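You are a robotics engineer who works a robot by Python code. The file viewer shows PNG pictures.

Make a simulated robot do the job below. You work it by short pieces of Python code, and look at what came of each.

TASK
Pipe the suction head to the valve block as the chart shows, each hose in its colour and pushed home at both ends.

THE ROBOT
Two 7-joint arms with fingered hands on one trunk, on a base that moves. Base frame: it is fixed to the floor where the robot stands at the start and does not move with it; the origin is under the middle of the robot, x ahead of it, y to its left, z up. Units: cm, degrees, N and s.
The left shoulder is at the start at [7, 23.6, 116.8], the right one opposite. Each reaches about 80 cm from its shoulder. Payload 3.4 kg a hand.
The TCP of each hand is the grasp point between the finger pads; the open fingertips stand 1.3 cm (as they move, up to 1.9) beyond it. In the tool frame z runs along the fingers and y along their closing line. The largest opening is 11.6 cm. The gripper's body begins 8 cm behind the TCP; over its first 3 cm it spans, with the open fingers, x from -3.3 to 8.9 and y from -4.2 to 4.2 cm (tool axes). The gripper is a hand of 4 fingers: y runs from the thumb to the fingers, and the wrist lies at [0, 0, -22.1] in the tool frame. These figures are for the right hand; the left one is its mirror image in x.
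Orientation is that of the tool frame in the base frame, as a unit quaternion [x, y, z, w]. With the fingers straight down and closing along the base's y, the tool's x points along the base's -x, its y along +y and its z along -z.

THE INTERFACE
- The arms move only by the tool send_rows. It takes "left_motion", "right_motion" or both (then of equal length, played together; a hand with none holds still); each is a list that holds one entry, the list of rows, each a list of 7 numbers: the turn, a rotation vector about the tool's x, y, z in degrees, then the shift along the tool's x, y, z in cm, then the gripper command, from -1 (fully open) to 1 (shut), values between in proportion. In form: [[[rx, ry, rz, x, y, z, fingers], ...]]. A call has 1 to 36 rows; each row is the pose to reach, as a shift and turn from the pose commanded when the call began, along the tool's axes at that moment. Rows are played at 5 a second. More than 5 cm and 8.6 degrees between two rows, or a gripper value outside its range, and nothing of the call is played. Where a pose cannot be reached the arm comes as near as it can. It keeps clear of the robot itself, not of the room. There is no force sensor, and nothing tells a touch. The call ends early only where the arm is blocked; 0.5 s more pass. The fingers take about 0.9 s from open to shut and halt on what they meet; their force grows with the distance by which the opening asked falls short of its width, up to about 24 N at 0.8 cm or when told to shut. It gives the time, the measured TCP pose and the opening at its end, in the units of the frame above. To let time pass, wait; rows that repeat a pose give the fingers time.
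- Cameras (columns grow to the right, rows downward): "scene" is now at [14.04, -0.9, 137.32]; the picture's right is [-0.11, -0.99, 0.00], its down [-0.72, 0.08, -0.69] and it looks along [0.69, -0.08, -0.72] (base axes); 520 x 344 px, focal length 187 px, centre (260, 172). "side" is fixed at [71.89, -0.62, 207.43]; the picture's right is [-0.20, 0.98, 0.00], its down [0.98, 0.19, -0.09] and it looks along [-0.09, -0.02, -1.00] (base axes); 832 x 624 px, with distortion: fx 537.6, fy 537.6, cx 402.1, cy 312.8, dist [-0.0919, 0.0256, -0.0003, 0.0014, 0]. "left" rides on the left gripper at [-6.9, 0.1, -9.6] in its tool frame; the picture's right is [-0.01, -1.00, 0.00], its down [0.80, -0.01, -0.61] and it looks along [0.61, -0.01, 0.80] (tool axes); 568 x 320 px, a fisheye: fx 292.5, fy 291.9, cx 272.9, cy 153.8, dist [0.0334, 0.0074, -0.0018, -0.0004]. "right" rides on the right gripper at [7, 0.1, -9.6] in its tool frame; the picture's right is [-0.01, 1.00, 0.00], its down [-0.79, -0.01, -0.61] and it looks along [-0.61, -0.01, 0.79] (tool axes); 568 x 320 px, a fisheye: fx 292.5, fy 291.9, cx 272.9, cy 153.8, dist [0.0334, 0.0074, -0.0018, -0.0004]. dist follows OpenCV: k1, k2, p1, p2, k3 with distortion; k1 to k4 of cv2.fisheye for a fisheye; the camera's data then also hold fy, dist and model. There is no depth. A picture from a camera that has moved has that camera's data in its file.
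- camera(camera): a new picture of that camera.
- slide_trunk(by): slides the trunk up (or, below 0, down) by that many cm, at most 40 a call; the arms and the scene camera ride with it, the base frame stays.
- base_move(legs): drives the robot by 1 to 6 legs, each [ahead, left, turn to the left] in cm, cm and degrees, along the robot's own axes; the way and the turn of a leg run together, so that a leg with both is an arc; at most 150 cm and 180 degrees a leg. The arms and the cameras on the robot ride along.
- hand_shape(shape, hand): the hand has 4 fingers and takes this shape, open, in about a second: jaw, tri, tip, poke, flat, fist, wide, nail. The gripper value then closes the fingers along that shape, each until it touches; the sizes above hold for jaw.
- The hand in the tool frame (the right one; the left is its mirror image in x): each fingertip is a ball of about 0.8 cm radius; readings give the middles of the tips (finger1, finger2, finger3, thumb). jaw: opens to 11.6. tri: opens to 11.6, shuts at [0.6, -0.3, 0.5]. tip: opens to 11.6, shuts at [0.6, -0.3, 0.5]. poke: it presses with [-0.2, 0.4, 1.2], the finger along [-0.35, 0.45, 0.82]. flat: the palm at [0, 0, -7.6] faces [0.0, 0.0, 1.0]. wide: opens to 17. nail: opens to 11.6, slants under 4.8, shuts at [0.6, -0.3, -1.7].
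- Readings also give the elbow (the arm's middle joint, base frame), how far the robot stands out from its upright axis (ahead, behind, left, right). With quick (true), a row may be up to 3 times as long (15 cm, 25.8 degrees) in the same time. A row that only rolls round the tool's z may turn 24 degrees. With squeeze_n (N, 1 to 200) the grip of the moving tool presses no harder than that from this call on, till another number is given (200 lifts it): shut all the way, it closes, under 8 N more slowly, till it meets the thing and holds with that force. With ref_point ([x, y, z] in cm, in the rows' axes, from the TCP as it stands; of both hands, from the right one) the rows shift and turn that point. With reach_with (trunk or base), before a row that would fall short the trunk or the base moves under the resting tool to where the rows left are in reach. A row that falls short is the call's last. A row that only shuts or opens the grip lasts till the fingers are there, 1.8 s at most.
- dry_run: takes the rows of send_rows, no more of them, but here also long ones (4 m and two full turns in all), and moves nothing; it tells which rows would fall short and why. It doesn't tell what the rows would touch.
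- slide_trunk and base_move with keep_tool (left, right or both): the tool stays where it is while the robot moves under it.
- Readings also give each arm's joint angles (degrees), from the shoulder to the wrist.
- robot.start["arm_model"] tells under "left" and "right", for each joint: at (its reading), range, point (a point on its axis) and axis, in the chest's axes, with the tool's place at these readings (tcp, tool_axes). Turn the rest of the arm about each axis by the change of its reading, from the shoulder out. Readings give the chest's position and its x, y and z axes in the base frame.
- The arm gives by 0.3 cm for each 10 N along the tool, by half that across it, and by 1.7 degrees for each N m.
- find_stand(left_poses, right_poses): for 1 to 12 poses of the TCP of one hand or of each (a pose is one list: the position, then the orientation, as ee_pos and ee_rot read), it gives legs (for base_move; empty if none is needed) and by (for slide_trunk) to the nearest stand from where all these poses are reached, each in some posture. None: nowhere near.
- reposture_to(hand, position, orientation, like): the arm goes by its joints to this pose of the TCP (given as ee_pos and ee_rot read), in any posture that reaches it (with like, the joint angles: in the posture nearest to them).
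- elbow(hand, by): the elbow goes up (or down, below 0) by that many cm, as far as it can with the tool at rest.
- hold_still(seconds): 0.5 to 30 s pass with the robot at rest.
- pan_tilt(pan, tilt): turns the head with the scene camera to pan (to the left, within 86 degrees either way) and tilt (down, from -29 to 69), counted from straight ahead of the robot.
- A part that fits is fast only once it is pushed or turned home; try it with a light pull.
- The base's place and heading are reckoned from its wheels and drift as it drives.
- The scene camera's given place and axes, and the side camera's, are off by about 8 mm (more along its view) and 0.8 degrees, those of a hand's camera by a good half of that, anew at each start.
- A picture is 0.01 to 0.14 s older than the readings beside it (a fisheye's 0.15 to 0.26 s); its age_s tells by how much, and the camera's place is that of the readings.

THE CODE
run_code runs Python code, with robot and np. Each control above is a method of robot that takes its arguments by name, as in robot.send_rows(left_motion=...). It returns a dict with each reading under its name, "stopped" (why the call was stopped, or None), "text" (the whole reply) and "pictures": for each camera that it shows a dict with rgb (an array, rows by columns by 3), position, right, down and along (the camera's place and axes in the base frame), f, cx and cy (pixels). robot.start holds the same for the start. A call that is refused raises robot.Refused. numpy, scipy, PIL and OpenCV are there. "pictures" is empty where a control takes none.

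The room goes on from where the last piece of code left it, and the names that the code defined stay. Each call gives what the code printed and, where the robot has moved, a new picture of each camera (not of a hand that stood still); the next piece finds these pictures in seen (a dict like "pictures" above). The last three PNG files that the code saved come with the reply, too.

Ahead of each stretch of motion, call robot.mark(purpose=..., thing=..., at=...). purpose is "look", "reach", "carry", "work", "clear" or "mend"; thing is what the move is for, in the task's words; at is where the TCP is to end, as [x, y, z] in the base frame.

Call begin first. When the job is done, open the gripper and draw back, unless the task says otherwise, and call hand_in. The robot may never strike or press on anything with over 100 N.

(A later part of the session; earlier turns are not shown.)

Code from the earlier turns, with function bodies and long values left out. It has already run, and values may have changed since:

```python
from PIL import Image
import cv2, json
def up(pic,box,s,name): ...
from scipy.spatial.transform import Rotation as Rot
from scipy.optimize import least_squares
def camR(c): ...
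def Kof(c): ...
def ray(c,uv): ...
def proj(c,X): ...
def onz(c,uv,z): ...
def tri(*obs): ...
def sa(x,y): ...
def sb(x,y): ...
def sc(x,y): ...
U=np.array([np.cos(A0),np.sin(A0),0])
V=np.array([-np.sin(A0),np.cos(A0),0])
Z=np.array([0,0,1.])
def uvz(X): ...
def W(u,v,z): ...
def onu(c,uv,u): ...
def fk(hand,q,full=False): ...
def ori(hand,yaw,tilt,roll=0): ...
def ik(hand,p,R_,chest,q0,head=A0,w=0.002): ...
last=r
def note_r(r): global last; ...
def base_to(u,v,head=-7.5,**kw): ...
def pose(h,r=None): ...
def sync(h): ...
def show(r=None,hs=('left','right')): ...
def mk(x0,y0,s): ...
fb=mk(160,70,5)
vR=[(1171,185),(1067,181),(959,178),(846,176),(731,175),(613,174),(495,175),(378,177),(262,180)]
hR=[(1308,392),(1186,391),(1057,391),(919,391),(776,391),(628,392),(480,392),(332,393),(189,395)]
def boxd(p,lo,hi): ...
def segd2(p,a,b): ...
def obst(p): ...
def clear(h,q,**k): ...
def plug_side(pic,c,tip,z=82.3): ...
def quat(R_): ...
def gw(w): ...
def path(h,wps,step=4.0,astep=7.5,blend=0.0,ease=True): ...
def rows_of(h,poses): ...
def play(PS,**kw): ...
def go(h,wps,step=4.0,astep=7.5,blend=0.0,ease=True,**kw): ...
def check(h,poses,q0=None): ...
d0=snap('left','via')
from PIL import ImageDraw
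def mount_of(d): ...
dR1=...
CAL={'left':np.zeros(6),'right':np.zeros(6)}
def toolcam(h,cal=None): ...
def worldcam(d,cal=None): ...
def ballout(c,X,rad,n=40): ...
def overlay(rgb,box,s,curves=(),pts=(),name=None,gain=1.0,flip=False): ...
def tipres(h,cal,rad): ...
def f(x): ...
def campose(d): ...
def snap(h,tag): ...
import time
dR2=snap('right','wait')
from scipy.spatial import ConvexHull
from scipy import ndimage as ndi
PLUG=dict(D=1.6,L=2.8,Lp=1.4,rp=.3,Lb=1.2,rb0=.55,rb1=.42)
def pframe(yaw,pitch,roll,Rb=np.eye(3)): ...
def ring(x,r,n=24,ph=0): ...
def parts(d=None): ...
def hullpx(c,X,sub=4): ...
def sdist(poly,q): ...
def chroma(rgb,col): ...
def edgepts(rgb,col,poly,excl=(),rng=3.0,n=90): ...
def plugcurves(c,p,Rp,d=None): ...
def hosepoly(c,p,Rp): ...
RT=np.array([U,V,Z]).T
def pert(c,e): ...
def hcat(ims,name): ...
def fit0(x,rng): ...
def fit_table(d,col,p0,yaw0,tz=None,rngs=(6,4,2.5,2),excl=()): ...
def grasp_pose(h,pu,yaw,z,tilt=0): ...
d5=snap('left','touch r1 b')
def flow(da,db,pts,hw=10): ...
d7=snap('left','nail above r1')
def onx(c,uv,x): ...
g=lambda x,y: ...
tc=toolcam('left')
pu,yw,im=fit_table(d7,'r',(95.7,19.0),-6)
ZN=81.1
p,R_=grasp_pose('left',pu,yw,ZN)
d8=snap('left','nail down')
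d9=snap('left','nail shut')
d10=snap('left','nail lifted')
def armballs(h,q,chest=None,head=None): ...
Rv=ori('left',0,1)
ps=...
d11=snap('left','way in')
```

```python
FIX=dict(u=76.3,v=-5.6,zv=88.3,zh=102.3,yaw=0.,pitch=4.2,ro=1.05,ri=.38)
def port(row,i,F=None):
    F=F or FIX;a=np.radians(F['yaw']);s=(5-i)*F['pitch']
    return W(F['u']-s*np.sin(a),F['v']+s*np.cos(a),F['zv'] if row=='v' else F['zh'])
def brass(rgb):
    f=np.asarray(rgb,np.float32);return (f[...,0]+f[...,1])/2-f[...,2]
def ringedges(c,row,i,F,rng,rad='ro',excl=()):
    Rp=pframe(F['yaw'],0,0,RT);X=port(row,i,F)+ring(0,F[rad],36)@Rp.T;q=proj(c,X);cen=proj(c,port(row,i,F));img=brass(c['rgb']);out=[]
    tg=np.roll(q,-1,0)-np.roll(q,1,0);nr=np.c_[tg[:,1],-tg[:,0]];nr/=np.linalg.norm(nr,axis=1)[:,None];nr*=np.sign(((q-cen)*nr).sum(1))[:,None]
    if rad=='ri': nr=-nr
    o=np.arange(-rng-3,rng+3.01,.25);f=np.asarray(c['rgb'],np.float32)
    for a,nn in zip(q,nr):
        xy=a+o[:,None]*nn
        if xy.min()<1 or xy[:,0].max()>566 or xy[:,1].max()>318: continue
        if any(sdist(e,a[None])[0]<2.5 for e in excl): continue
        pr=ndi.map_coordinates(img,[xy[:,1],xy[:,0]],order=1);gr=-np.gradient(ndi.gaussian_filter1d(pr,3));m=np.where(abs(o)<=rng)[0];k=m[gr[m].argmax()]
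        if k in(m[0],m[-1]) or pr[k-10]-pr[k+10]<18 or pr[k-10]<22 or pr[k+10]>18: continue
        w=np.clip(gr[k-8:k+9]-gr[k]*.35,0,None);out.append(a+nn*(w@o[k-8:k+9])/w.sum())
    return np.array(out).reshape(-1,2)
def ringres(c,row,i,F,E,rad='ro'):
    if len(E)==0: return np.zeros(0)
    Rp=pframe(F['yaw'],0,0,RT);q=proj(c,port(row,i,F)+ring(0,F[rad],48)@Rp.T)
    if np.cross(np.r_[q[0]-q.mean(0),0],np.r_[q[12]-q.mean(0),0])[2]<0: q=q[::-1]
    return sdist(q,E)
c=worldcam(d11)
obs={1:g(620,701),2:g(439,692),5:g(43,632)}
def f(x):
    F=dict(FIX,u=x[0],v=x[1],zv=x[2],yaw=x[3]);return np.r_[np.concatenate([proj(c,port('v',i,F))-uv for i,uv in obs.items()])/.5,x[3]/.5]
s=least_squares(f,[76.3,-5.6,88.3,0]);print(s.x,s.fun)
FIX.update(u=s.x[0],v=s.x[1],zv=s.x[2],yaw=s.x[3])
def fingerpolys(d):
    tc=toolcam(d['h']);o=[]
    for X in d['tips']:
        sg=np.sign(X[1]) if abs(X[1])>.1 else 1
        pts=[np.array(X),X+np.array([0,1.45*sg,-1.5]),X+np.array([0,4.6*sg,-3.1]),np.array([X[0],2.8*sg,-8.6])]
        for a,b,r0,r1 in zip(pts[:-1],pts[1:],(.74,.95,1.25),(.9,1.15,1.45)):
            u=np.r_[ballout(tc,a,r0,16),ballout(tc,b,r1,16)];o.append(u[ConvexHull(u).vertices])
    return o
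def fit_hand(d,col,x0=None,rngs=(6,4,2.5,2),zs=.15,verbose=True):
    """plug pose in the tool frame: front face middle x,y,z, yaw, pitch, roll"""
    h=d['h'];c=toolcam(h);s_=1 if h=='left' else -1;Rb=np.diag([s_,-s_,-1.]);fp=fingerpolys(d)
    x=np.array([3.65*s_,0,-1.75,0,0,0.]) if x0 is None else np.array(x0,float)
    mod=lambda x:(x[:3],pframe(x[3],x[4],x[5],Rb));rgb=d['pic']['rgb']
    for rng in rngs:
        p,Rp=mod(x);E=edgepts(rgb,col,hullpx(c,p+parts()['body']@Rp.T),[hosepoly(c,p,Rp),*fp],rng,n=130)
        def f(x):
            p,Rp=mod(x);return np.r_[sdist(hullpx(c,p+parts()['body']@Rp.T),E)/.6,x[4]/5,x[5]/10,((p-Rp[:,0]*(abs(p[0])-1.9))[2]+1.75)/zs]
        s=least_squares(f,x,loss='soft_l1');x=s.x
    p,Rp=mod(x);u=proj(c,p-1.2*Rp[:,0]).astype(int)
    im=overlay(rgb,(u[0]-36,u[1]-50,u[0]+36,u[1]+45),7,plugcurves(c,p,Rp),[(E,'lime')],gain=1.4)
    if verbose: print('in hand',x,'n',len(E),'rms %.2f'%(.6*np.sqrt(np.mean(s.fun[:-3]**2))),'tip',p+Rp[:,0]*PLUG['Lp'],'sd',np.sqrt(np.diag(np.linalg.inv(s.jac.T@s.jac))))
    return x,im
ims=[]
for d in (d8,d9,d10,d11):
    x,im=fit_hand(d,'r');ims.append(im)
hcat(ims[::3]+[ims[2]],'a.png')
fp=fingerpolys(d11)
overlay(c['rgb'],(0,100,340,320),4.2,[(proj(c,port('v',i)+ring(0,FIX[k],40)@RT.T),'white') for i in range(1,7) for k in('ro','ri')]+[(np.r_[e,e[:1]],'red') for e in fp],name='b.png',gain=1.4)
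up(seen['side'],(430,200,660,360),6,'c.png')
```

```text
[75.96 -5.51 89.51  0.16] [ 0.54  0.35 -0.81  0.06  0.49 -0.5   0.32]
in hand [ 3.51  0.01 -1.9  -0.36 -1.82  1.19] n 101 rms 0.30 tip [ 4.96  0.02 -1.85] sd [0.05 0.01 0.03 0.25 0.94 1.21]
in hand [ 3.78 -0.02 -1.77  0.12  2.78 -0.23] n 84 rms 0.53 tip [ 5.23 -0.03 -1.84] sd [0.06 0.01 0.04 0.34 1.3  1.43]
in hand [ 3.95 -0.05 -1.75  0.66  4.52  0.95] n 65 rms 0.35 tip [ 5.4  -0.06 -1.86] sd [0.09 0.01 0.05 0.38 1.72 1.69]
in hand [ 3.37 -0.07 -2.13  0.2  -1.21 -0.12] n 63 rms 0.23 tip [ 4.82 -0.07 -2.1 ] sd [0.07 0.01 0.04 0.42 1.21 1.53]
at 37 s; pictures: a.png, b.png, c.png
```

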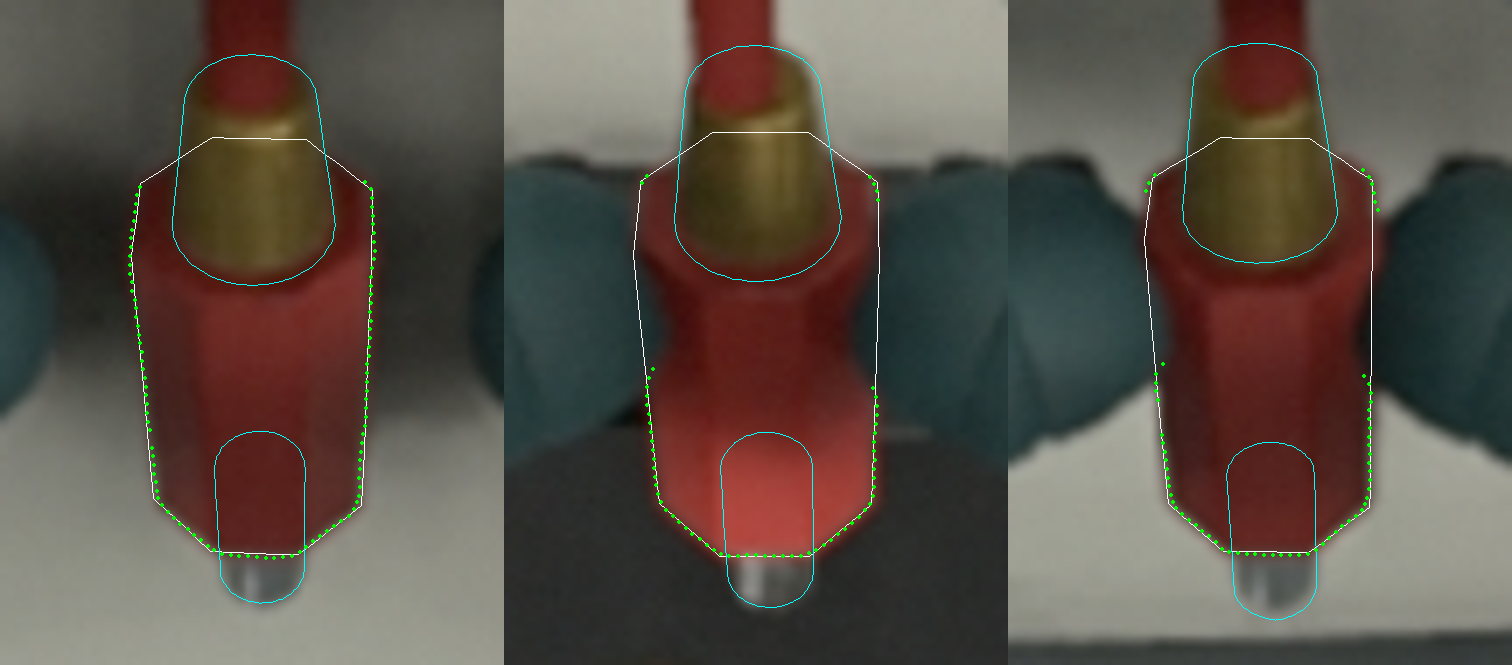

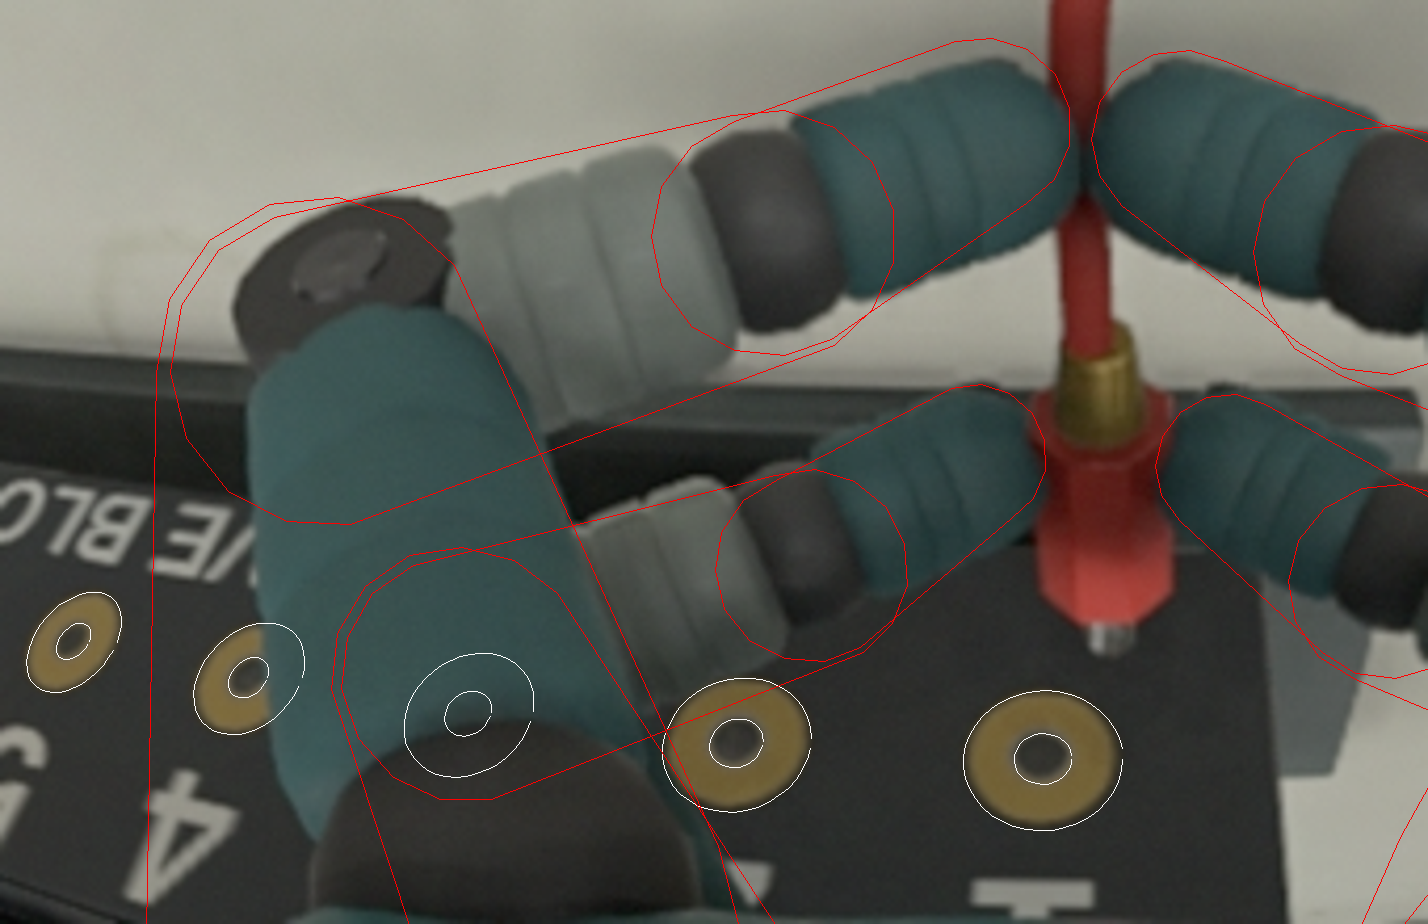

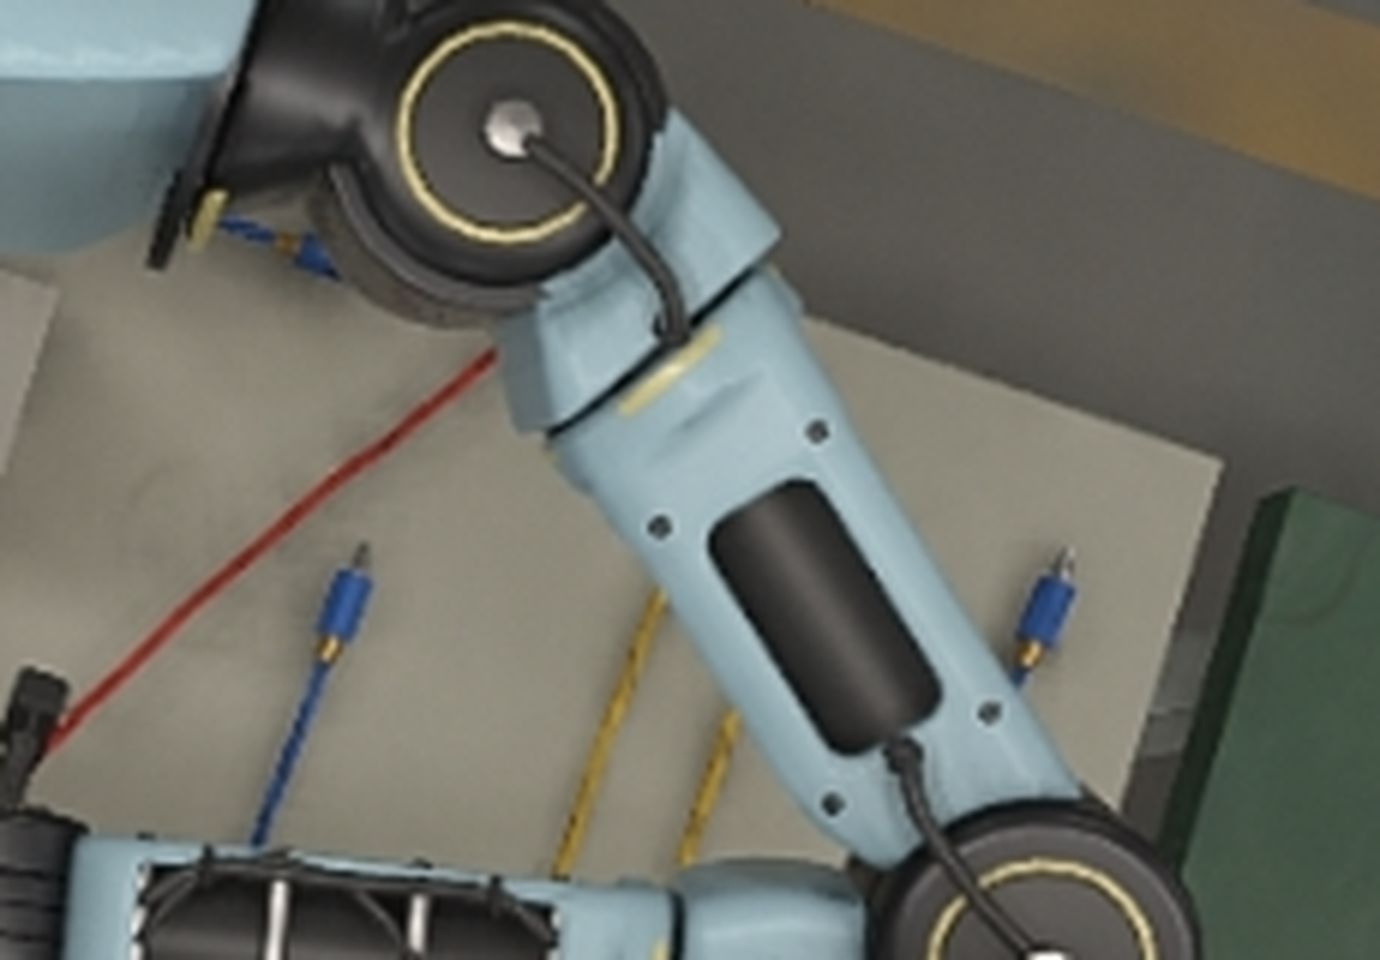

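```python
ps=path('left',[(W(69.4,3.0,87.45),Rv,1.,2.5)]);check('left',ps)
r=play({'left':ps});show(hs=['left'])
time.sleep(.4)
d12=snap('left','pre v3')
def fitports(views,row,F0=None,free=('u','v','z','yaw'),rngs=(5,2.5,2),sp=.06,sr=.12,verbose=True):
    F0=dict(F0 or FIX);keys=[{'z':'zv' if row=='v' else 'zh'}.get(k,k) for k in free];n=len(keys)
    wc=[worldcam(d) for d in views];fps=[fingerpolys(d)+d.get('excl',[]) for d in views]
    x=np.r_[[F0[k] for k in keys],np.zeros(6*len(views))]
    mod=lambda x:(dict(F0,**dict(zip(keys,x[:n]))),[pert(c,x[n+6*j:n+6*j+6]) for j,c in enumerate(wc)])
    for rng in rngs:
        F,cs=mod(x);E=[]
        for j,c in enumerate(cs):
            for i in range(1,10):
                u=proj(c,port(row,i,F))
                if not(-10<u[0]<578 and -10<u[1]<330) or (port(row,i,F)-c['position'])@c['along']<3: continue
                e=ringedges(c,row,i,F,rng,'ro',fps[j])
                if len(e)>=6: E.append((j,i,e))
        def f(x):
            F,cs=mod(x);o=[ringres(cs[j],row,i,F,e)/.5 for j,i,e in E]
            return np.r_[np.concatenate(o),x[n:]/np.tile([sp,sp,sp,sr,sr,sr],len(views))]
        s=least_squares(f,x,loss='soft_l1');x=s.x
    F,cs=mod(x)
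    if verbose:
        sd=np.sqrt(np.diag(np.linalg.inv(s.jac.T@s.jac)))
        print({k:(round(F[k],3),round(sd[a],3)) for a,k in enumerate(keys)},[(j,i,len(e)) for j,i,e in E],'rms %.2f'%(.5*np.sqrt(np.mean(s.fun[:-6*len(views)]**2))));print(x[n:].reshape(-1,6))
    return F,cs,E
F,cs,E=fitports([d11,d12],'v',free=('u','v','z','yaw','pitch','ro'),rngs=(6,4,2.5,2))
c=cs[1]
overlay(c['rgb'],(0,100,568,320),2.6,[(proj(c,port('v',i,F)+ring(0,F[k],40)@RT.T),'white') for i in range(1,8) for k in('ro','ri')],[(e,'lime') for j,i,e in E if j==1],name='b.png',gain=1.4)
hcat([overlay(d['pic']['rgb'],(225,165,301,290),6.5,gain=1.4) for d in (d8,d11,d12)],'a.png')
```

```text
n 5 ikerr 0.0 worst [((1.4, 'valve', 'pin'), [69.4, 3.0, 87.5]), ((1.5, 'valve', 'pin'), [69.3, 4.1, 87.4])] qend [ 82.  38. -97. 126.  77. -84.  -1.]
t 38.8 stopped None base [34.41, -9.49, -7.8] chest [ 35.84  -5.15 116.82]
left uvz [69.16  3.03 87.37] err [-0.24  0.03 -0.08] [ 0.06  0.09 -0.3 ] w 0.17 elbow [ 65.88  33.43 113.46] q [82.8, 38.2, -97.9, 127.0, 77.0, -83.6, -0.1]
   tips [[-1.97, 0.9, -1.59], [1.91, 1.27, -1.78], [1.93, -1.32, -1.87], [-1.88, -0.75, -1.63]]
{'u': (np.float64(76.821), np.float64(0.179)), 'v': (np.float64(-6.455), np.float64(0.165)), 'zv': (np.float64(88.94), np.float64(0.107)), 'yaw': (np.float64(-0.203), np.float64(0.172)), 'pitch': (np.float64(4.428), np.float64(0.047)), 'ro': (np.float64(1.031), np.float64(0.011))} [(0, 1, 36), (0, 2, 16), (0, 5, 36), (1, 2, 17), (1, 3, 36), (1, 4, 15), (1, 7, 36)] rms 0.12
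[[ 0.01 -0.   -0.03  0.01  0.36  0.14]
 [-0.01  0.    0.03 -0.05  0.18  0.09]]
at 39 s; pictures: scene, left, side, b.png, a.png
```

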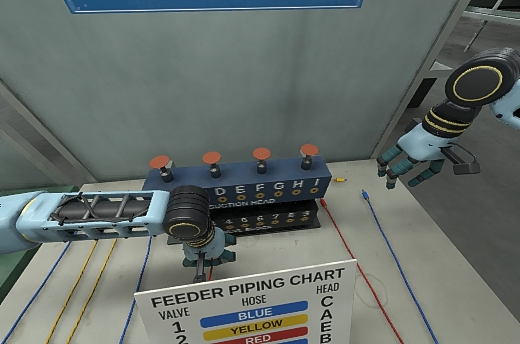

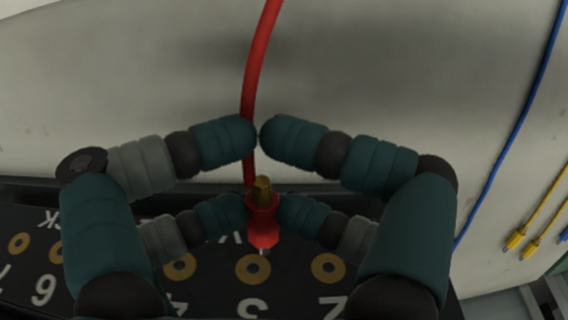

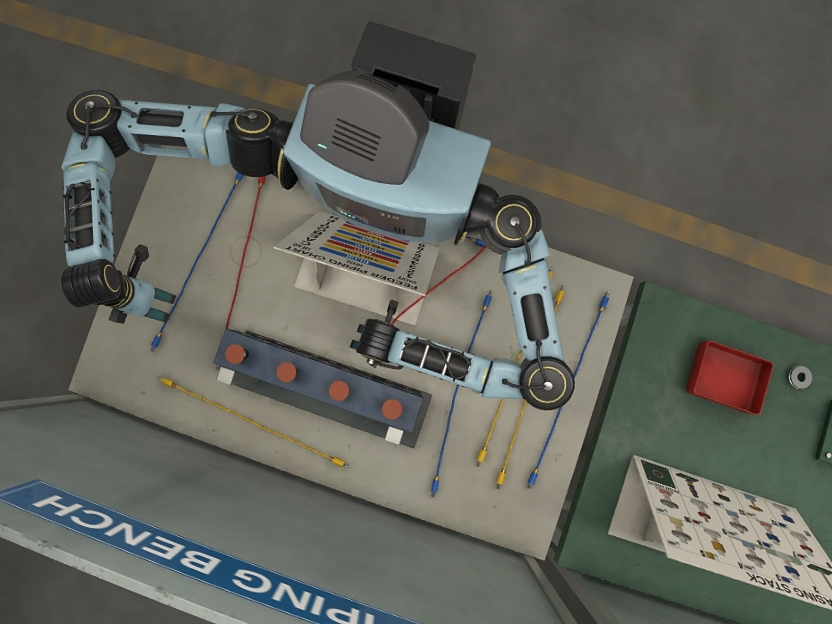

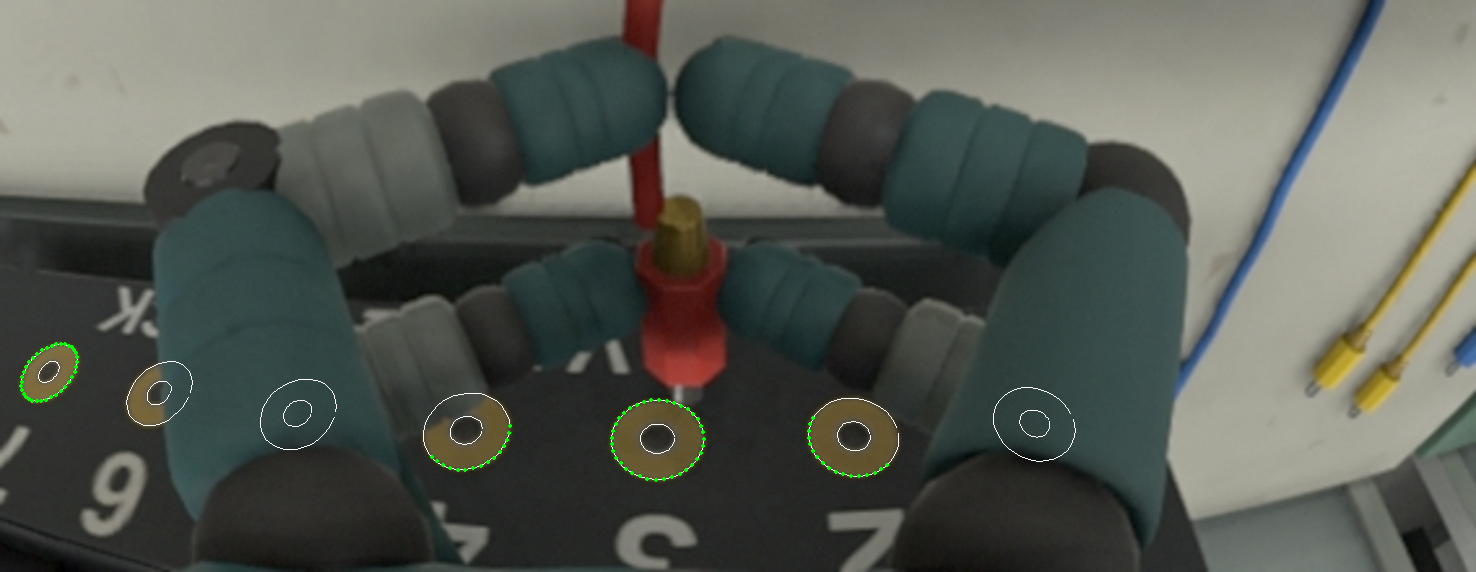

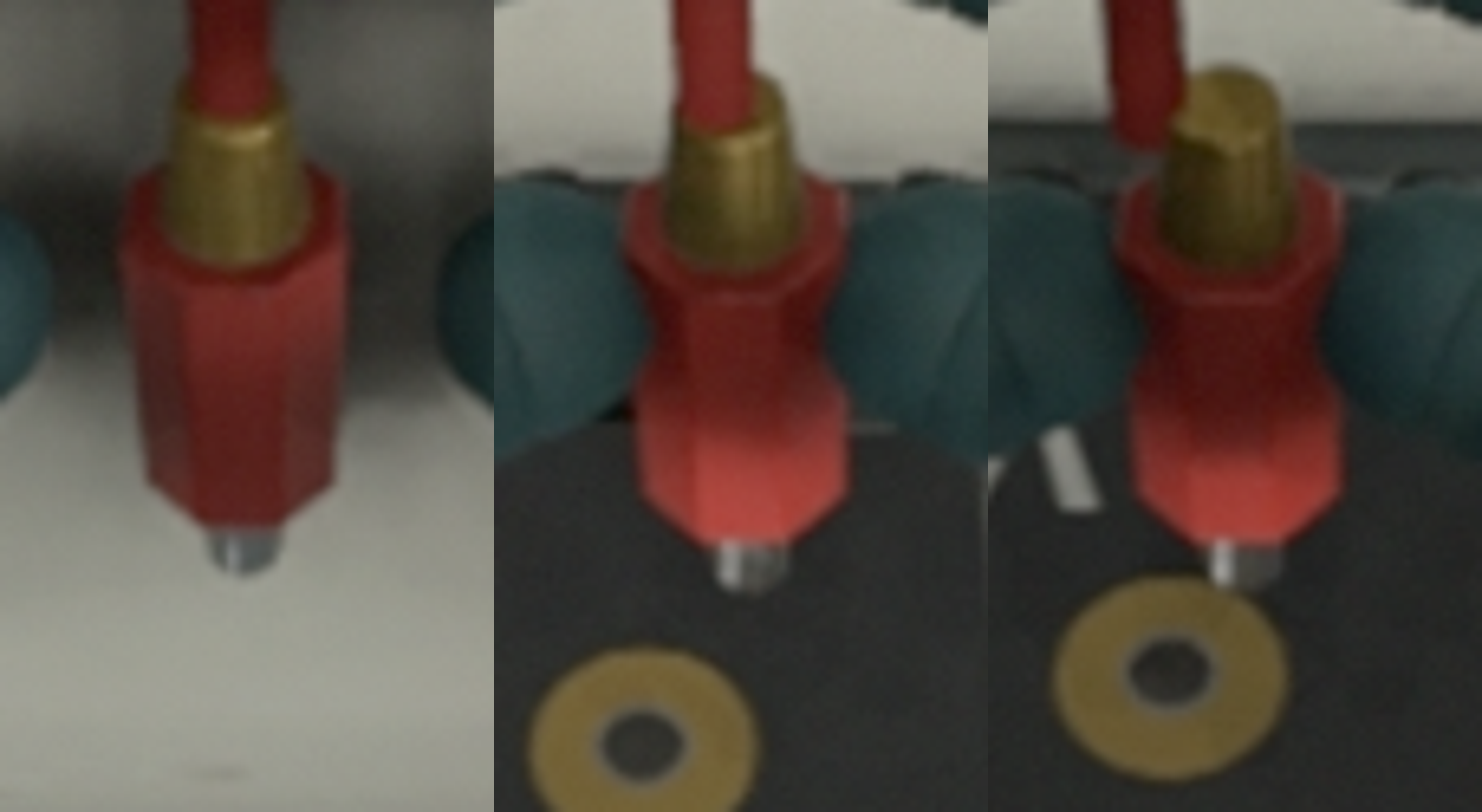

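```python
def ortho(c,ur,vr,z,res=.06):
    us=np.arange(ur[1],ur[0],-res);vs=np.arange(vr[1],vr[0],-res);G=us[:,None,None]*U+vs[None,:,None]*V+z*Z
    q=proj(c,G.reshape(-1,3)).reshape(len(us),len(vs),2).astype(np.float32)
    return cv2.remap(np.asarray(c['rgb']),q[...,0],q[...,1],cv2.INTER_CUBIC)
ims=[]
for d in (d0,d7,d11,d12):
    o=ortho(worldcam(d),(62,106),(8,52),82.35,.062);im=Image.fromarray(np.clip((o.astype(float)-70)*2,0,255).astype(np.uint8));D=ImageDraw.Draw(im)
    for u in range(65,106,5): D.text((0,(106-u)/.062-5),str(u),fill='red')
    for v in range(10,52,5): D.text(((52-v)/.062-5,0),str(v),fill='red')
    ims.append(im)
hcat(ims[:2],'a.png');hcat(ims[2:],'b.png')
c0=worldcam(d0);cR=worldcam(dR2)
hcat([overlay(c0['rgb'],(0,0,120,100),6,[(proj(c0,port('v',i,F)+ring(0,F['ro'],40)@RT.T),'white') for i in range(1,6)],gain=1.5),overlay(cR['rgb'],(448,20,568,120),6,[(proj(cR,port('v',i,F)+ring(0,F['ro'],40)@RT.T),'white') for i in range(5,10)],gain=1.5)],'c.png')
```

```text
at 39 s; pictures: a.png, b.png, c.png
```

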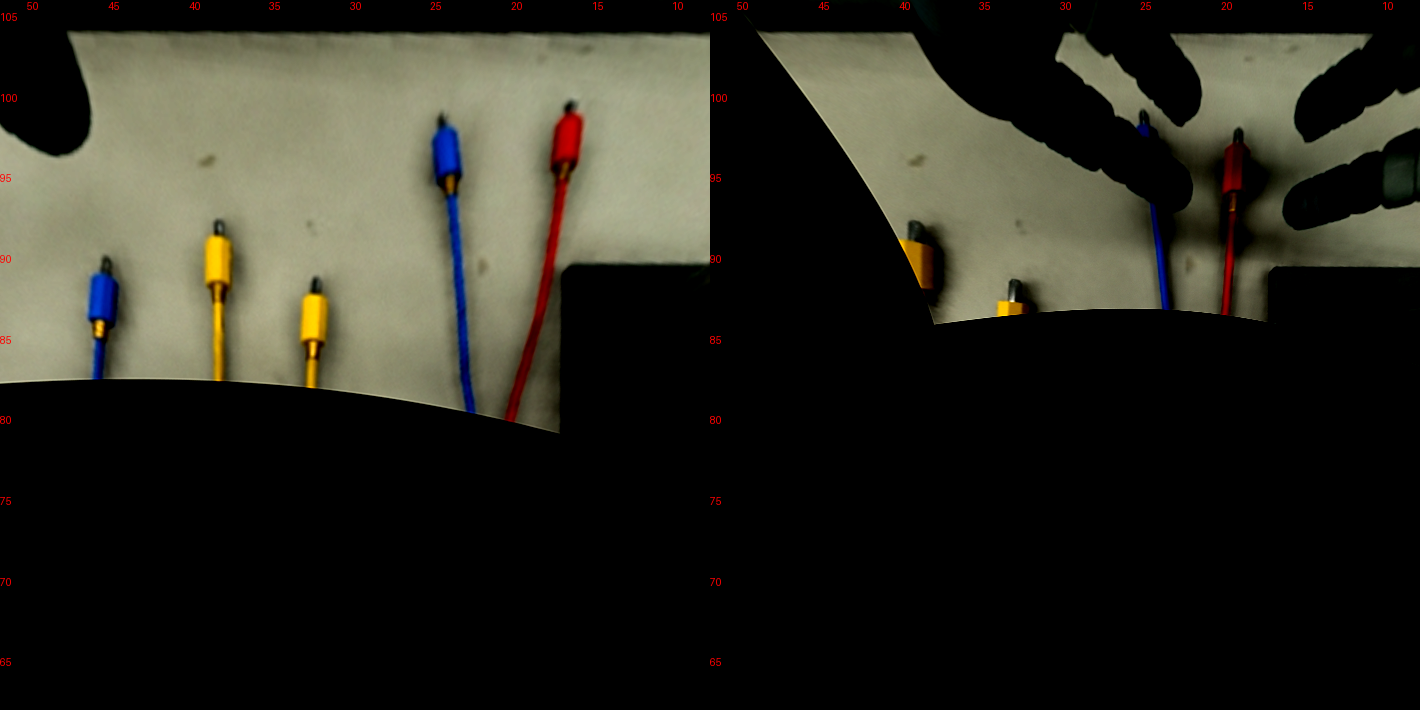

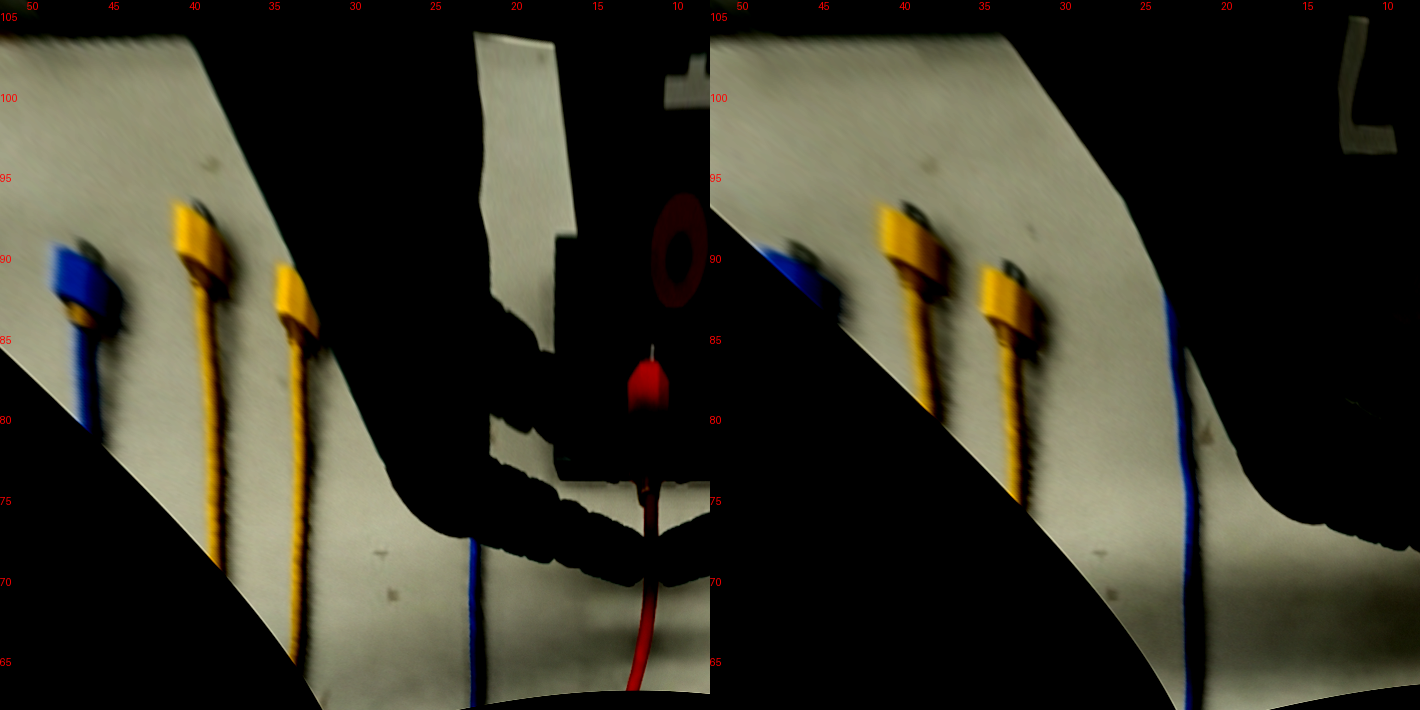

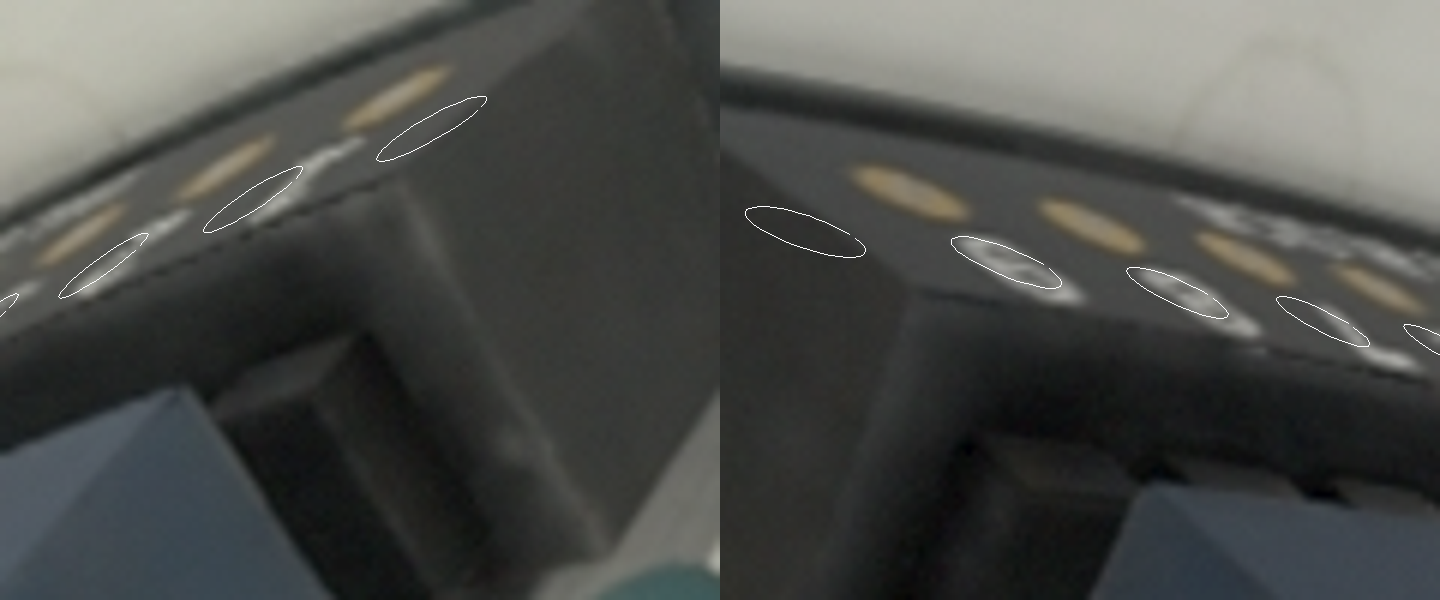

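```python
print(d11['pic']['age_s'],d12['pic']['age_s'])
r=note_r(robot.hold_still(seconds=.5));show(hs=['left'])
d13=snap('left','pre v3 b')
pts=[(252,268),(328,268),(19,243),(516,240),(263,245),(263,190)]
print(flow(d12,d13,pts)-pts)
hcat([overlay(d['pic']['rgb'],(215,110,311,290),4.5,gain=1.4) for d in (d11,d12,d13)],'a.png')
```

```text
0.229 0.231
t 39.3 stopped None base [34.41, -9.49, -7.8] chest [ 35.83  -5.13 116.82]
left uvz [69.14  3.04 87.37] err [-0.26  0.04 -0.08] [-0.17  0.07 -0.3 ] w 0.17 elbow [ 65.52  33.44 113.41] q [82.8, 38.4, -97.9, 127.1, 76.9, -83.4, -0.2]
   tips [[-1.97, 0.9, -1.59], [1.91, 1.27, -1.78], [1.93, -1.32, -1.87], [-1.88, -0.75, -1.63]]
[[ 7.44 -0.12]
 [ 7.13 -0.28]
 [ 4.23 -0.29]
 [ 2.74  0.13]
 [ 0.08  0.16]
 [ 0.37  0.13]]
at 39 s; pictures: scene, side, a.png
```

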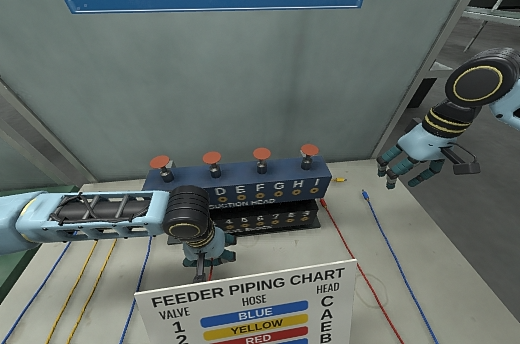

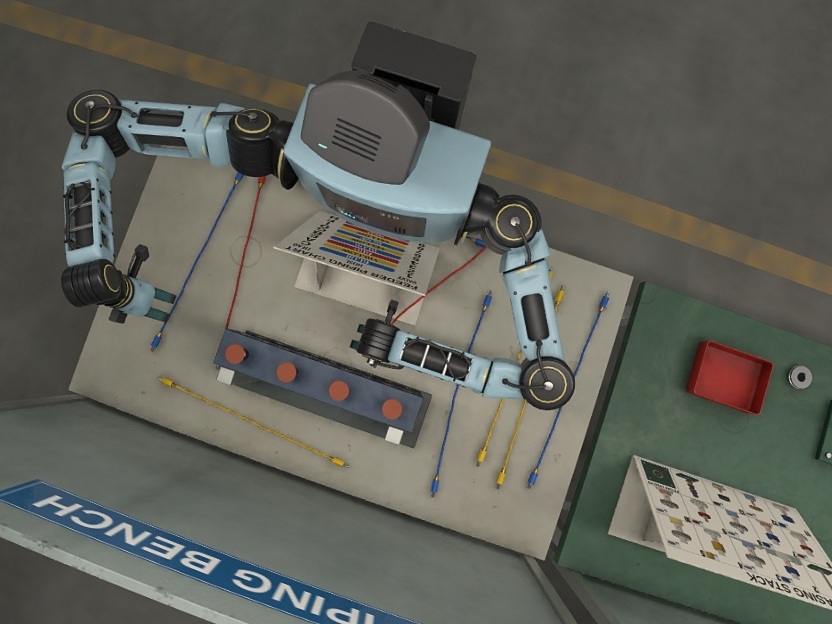

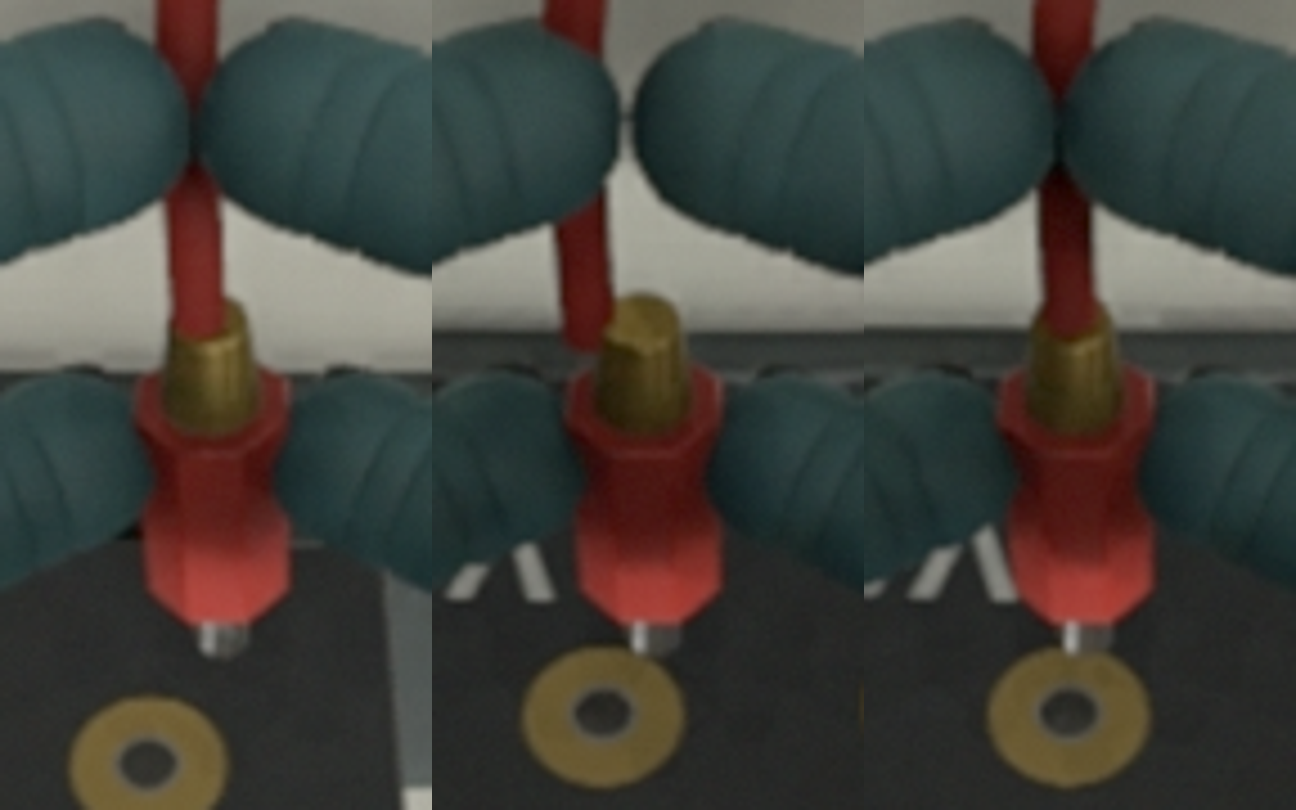

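```python
def look(h,tag):
    note_r(robot.hold_still(seconds=.5));return snap(h,tag)
fz=mk(0,0,6);fz2=mk(448,20,6)
# ring centres from edge fits in the near views
def centres(d,row,F0):
    F,cs,E=fitports([d],row,F0,free=('u','v','z'),rngs=(6,3,2,2),sr=.5,verbose=False)
    return {i:proj(cs[0],port(row,i,F)) for j,i,e in E if len(e)>14}
Fg=dict(FIX,ro=.98)
OB=[(d11,'v',centres(d11,'v',Fg),.2,.12),(d13,'v',centres(d13,'v',Fg),.2,.05),
(d0,'v',{1:fz(399,98),2:fz(225,168),3:fz(80,235)},.5,.15),
(dR2,'v',{9:fz2(910-720,194),8:fz2(1092-720,226),7:fz2(1246-720,258),6:fz2(1378-720,288)},.5,.1),
(dR1,'v',{i+1:fb(*vR[i]) for i in range(9)},.4,.15),(dR1,'h',{i+1:fb(*hR[i]) for i in range(9)},.4,.15)]
vws=[d11,d13,d0,dR2,dR1];sps=[.12,.05,.15,.1,.15]
def f(x):
    F=dict(FIX,u=x[0],v=x[1],zv=x[2],zh=x[3],yaw=x[4],pitch=x[5]);o=[]
    cal={'left':x[6:12],'right':x[12:18]}
    for d,row,ob,sg,_ in OB:
        j=[id(a) for a in vws].index(id(d));c=pert(worldcam(d,cal[d['h']]),x[19+6*j:25+6*j])
        o+=[(proj(c,port(row,i,F))-uv)/sg for i,uv in ob.items()]
    for j,sp in enumerate(sps): o.append(x[19+6*j:25+6*j]/np.r_[sp,sp,sp,.12,.12,.12])
    for h in cal: o+=[tipres(h,cal[h],x[18])/1.5,cal[h]/.45]
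    return np.concatenate(o)
s=least_squares(f,np.r_[76,-5.5,89.5,103,0,4.2,CAL['left'],CAL['right'],.66,np.zeros(30)]);sd=np.sqrt(np.diag(np.linalg.inv(s.jac.T@s.jac)))
print(s.x[:6],sd[:6]);print(s.x[6:19],sd[6:19]);print(s.x[19:].reshape(-1,6));print(np.sqrt(np.mean(s.fun**2)))
SB=s.x.copy()
```

```text
[ 76.06  -5.54  89.35 102.36  -0.37   4.2 ] [0.08 0.06 0.13 0.14 0.15 0.01]
[-0.58 -0.44 -0.57 -0.12  0.23  0.22 -0.12 -0.2   0.41 -0.54  0.34  0.01  0.63] [0.07 0.05 0.13 0.34 0.16 0.12 0.06 0.06 0.11 0.21 0.17 0.13 0.04]
[[ 0.09  0.01 -0.07  0.01  0.08  0.08]
 [-0.03 -0.01 -0.    0.02 -0.09 -0.03]
 [ 0.05 -0.06  0.02 -0.02  0.01 -0.02]
 [ 0.06  0.03  0.01 -0.03 -0.02  0.05]
 [-0.06  0.06  0.06 -0.02  0.07 -0.03]]
0.4292018538042155
at 39 s; pictures: none, as the robot has not moved
```

```python
CAL['left']=SB[6:12].copy();CAL['right']=SB[12:18].copy()
FIX.update(u=SB[0],v=SB[1],zv=SB[2],zh=SB[3],yaw=SB[4],pitch=4.2,ro=.98,ri=.36)
def stain(d,uv,z=82.35,hw=1.3):
    c=worldcam(d);q=proj(c,W(*uv,z))
    if not(6<q[0]<562 and 6<q[1]<314) or any(sdist(e,q[None])[0]<4 for e in fingerpolys(d)): return None
    res=.05;o=ortho(c,(uv[0]-hw,uv[0]+hw),(uv[1]-hw,uv[1]+hw),z,res).astype(float);b=o[...,2]
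    yy,xx=np.mgrid[:b.shape[0],:b.shape[1]];A=np.c_[np.ones(b.size),xx.ravel(),yy.ravel()];co=np.linalg.lstsq(A,b.ravel(),rcond=None)[0]
    dk=ndi.gaussian_filter((A@co).reshape(b.shape)-b,3);m=np.hypot(xx-b.shape[1]/2,yy-b.shape[0]/2)<.9/res
    w=np.clip(dk-.5*dk[m].max(),0,None)*m
    if dk[m].max()<2.5 or b.min()<.55*np.median(b): return None
    return proj(c,W(uv[0]+hw-res*(w*yy).sum()/w.sum(),uv[1]+hw-res*(w*xx).sum()/w.sum(),z))
ST=[(96.1,39.2),(92,32.7),(89.6,22.2),(71.8,28.2),(69.2,27.5),(79,21.6)]
vws=[d0,d5,d7,d9,d10,d11,d13];sps=[.15,.06,.12,.05,.12,.12,.05]
ob=[(j,k,stain(d,uv)) for j,d in enumerate(vws) for k,uv in enumerate(ST)];ob=[o for o in ob if o[2] is not None];print([(j,k) for j,k,_ in ob])
def f(x):
    o=[];cs=[pert(worldcam(d),x[13+6*j:19+6*j]) for j,d in enumerate(vws)]
    for j,k,uv in ob: o.append((proj(cs[j],W(x[1+2*k],x[2+2*k],x[0]))-uv)/.7)
    for j,sp in enumerate(sps): o.append(x[13+6*j:19+6*j]/np.r_[sp,sp,sp,.15,.15,.15])
    o.append((x[1:13]-np.ravel(ST))/3)
    return np.concatenate(o)
s=least_squares(f,np.r_[82.3,np.ravel(ST),np.zeros(42)],loss='soft_l1');sd=np.sqrt(np.diag(np.linalg.inv(s.jac.T@s.jac)))
print('table',s.x[0],sd[0],s.fun[:2*len(ob)].round(1));print(s.x[13:].reshape(-1,6))
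print('d9 cam',uvz(worldcam(d9)['position']),'tool',uvz(d9['pose'][0]))
```

```text
[(0, 0), (0, 1), (0, 2), (1, 1), (2, 0), (2, 1), (2, 2), (3, 1), (4, 0), (4, 1), (5, 3), (5, 4), (6, 0), (6, 1)]
table 82.35057882784363 0.11985039297516953 [ 0.2  0.2 -0.3 -0.1  0.2  0.  -0.2 -0.3 -0.1  0.1  0.2 -0.1 -0.1 -0.   0.2  0.3 -0.  -0.3 -0.1  0.2 -0.  -0.  -0.  -0.  -0.  -0.  -0.  -0.1]
[[ 0.04  0.04  0.02 -0.02  0.03  0.01]
 [-0.02 -0.01 -0.02  0.03 -0.03 -0.05]
 [-0.02 -0.01  0.01  0.01 -0.    0.  ]
 [ 0.01  0.01  0.03 -0.04  0.04  0.05]
 [ 0.01 -0.04 -0.04  0.01 -0.03 -0.02]
 [-0.   -0.   -0.    0.   -0.   -0.  ]
 [-0.   -0.   -0.    0.02 -0.01 -0.02]]
d9 cam [84.6  20.52 91.33] tool [92.08 19.66 81.15]
at 39 s; pictures: none, as the robot has not moved
```

```python
sd_=seen['side'];wp=pose('left')[0]-22.1*pose('left')[1][:,2]
cv=[(proj(sd_,[W(u,-3,111),W(u,12,111)]),c_) for u,c_ in ((uvz(wp)[0],'red'),(uvz(wp)[0]+3.5,'cyan'),(uvz(wp)[0]-3.5,'cyan'))]+[(proj(sd_,[W(76.06,-25,107),W(76.06,14.5,107)]),'lime')]
overlay(sd_['rgb'],(330,290,470,400),9,cv,name='a.png',gain=1.5)
sc_=seen['scene']
overlay(sc_['rgb'],(140,165,260,290),8,name='b.png',gain=1.4)
def fit_hand(d,col,x0=None,rngs=(6,4,2.5,2),z0=-1.93,zs=.02,ps=1.0,verbose=True):
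    h=d['h'];c=toolcam(h);s_=1 if h=='left' else -1;Rb=np.diag([s_,-s_,-1.]);fp=fingerpolys(d)
    x=np.array([3.6*s_,0,z0,0,0,0.]) if x0 is None else np.array(x0,float)
    mod=lambda x:(x[:3],pframe(x[3],x[4],x[5],Rb));rgb=d['pic']['rgb']
    for rng in rngs:
        p,Rp=mod(x);E=edgepts(rgb,col,hullpx(c,p+parts()['body']@Rp.T),[hosepoly(c,p,Rp),*fp],rng,n=130)
        def f(x):
            p,Rp=mod(x);return np.r_[sdist(hullpx(c,p+parts()['body']@Rp.T),E)-x[6],x[4]/ps,x[5]/10,((p-Rp[:,0]*(abs(p[0])-1.9))[2]-z0)/zs,x[6]/.4]
        s=least_squares(f,np.r_[x[:6],0],loss='soft_l1');x=s.x
    p,Rp=mod(x);u=proj(c,p-1.2*Rp[:,0]).astype(int)
    im=overlay(rgb,(u[0]-36,u[1]-45,u[0]+36,u[1]+60),6.5,plugcurves(c,p,Rp),[(E,'lime')],gain=1.4)
    if verbose: print('in hand',x,'n',len(E),'rms %.2f'%(np.sqrt(np.mean(s.fun[:-4]**2))),'tip',p+Rp[:,0]*PLUG['Lp'])
    return (p,Rp),x,im
ims=[]
for d in (d8,d9,d13):
    HP,xh,im=fit_hand(d,'r',z0=-1.93 if d is d13 else -1.88);ims.append(im)
hcat(ims,'c.png')
def port_in_tool(d,row,i):
    F,cs,E=fitports([d],row,free=('u','v','z','ro'),rngs=(6,3,2,2),sp=.001,sr=.25)
    c=cs[0];tc=toolcam(d['h']);X=(port(row,i,F)-c['position'])@camR(c);n=pframe(F['yaw'],0,0,RT)[:,0]@camR(c)
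    return tc['position']+camR(tc)@X,camR(tc)@n,F,c
Pt,nt,F,c=port_in_tool(d13,'v',3);print(Pt,nt)
```

```text
in hand [ 3.63  0.03 -1.87 -0.28 -0.36  0.91  0.16] n 102 rms 0.32 tip [ 5.08  0.04 -1.86]
in hand [ 3.66 -0.   -1.9  -0.13  0.65 -1.3  -0.25] n 80 rms 0.53 tip [ 5.11 -0.   -1.92]
in hand [ 3.69 -0.04 -1.95  0.17  0.65  0.27  0.39] n 63 rms 0.37 tip [ 5.14 -0.05 -1.97]
{'u': (np.float64(76.092), np.float64(0.046)), 'v': (np.float64(-5.534), np.float64(0.033)), 'zv': (np.float64(89.368), np.float64(0.062)), 'ro': (np.float64(0.978), np.float64(0.004))} [(0, 2, 12), (0, 3, 36), (0, 4, 19), (0, 7, 36)] rms 0.23
[[-0.    0.   -0.   -0.03 -0.13 -0.04]]
[ 6.91  0.19 -1.85] [1.   0.   0.02]
at 39 s; pictures: a.png, b.png, c.png
```

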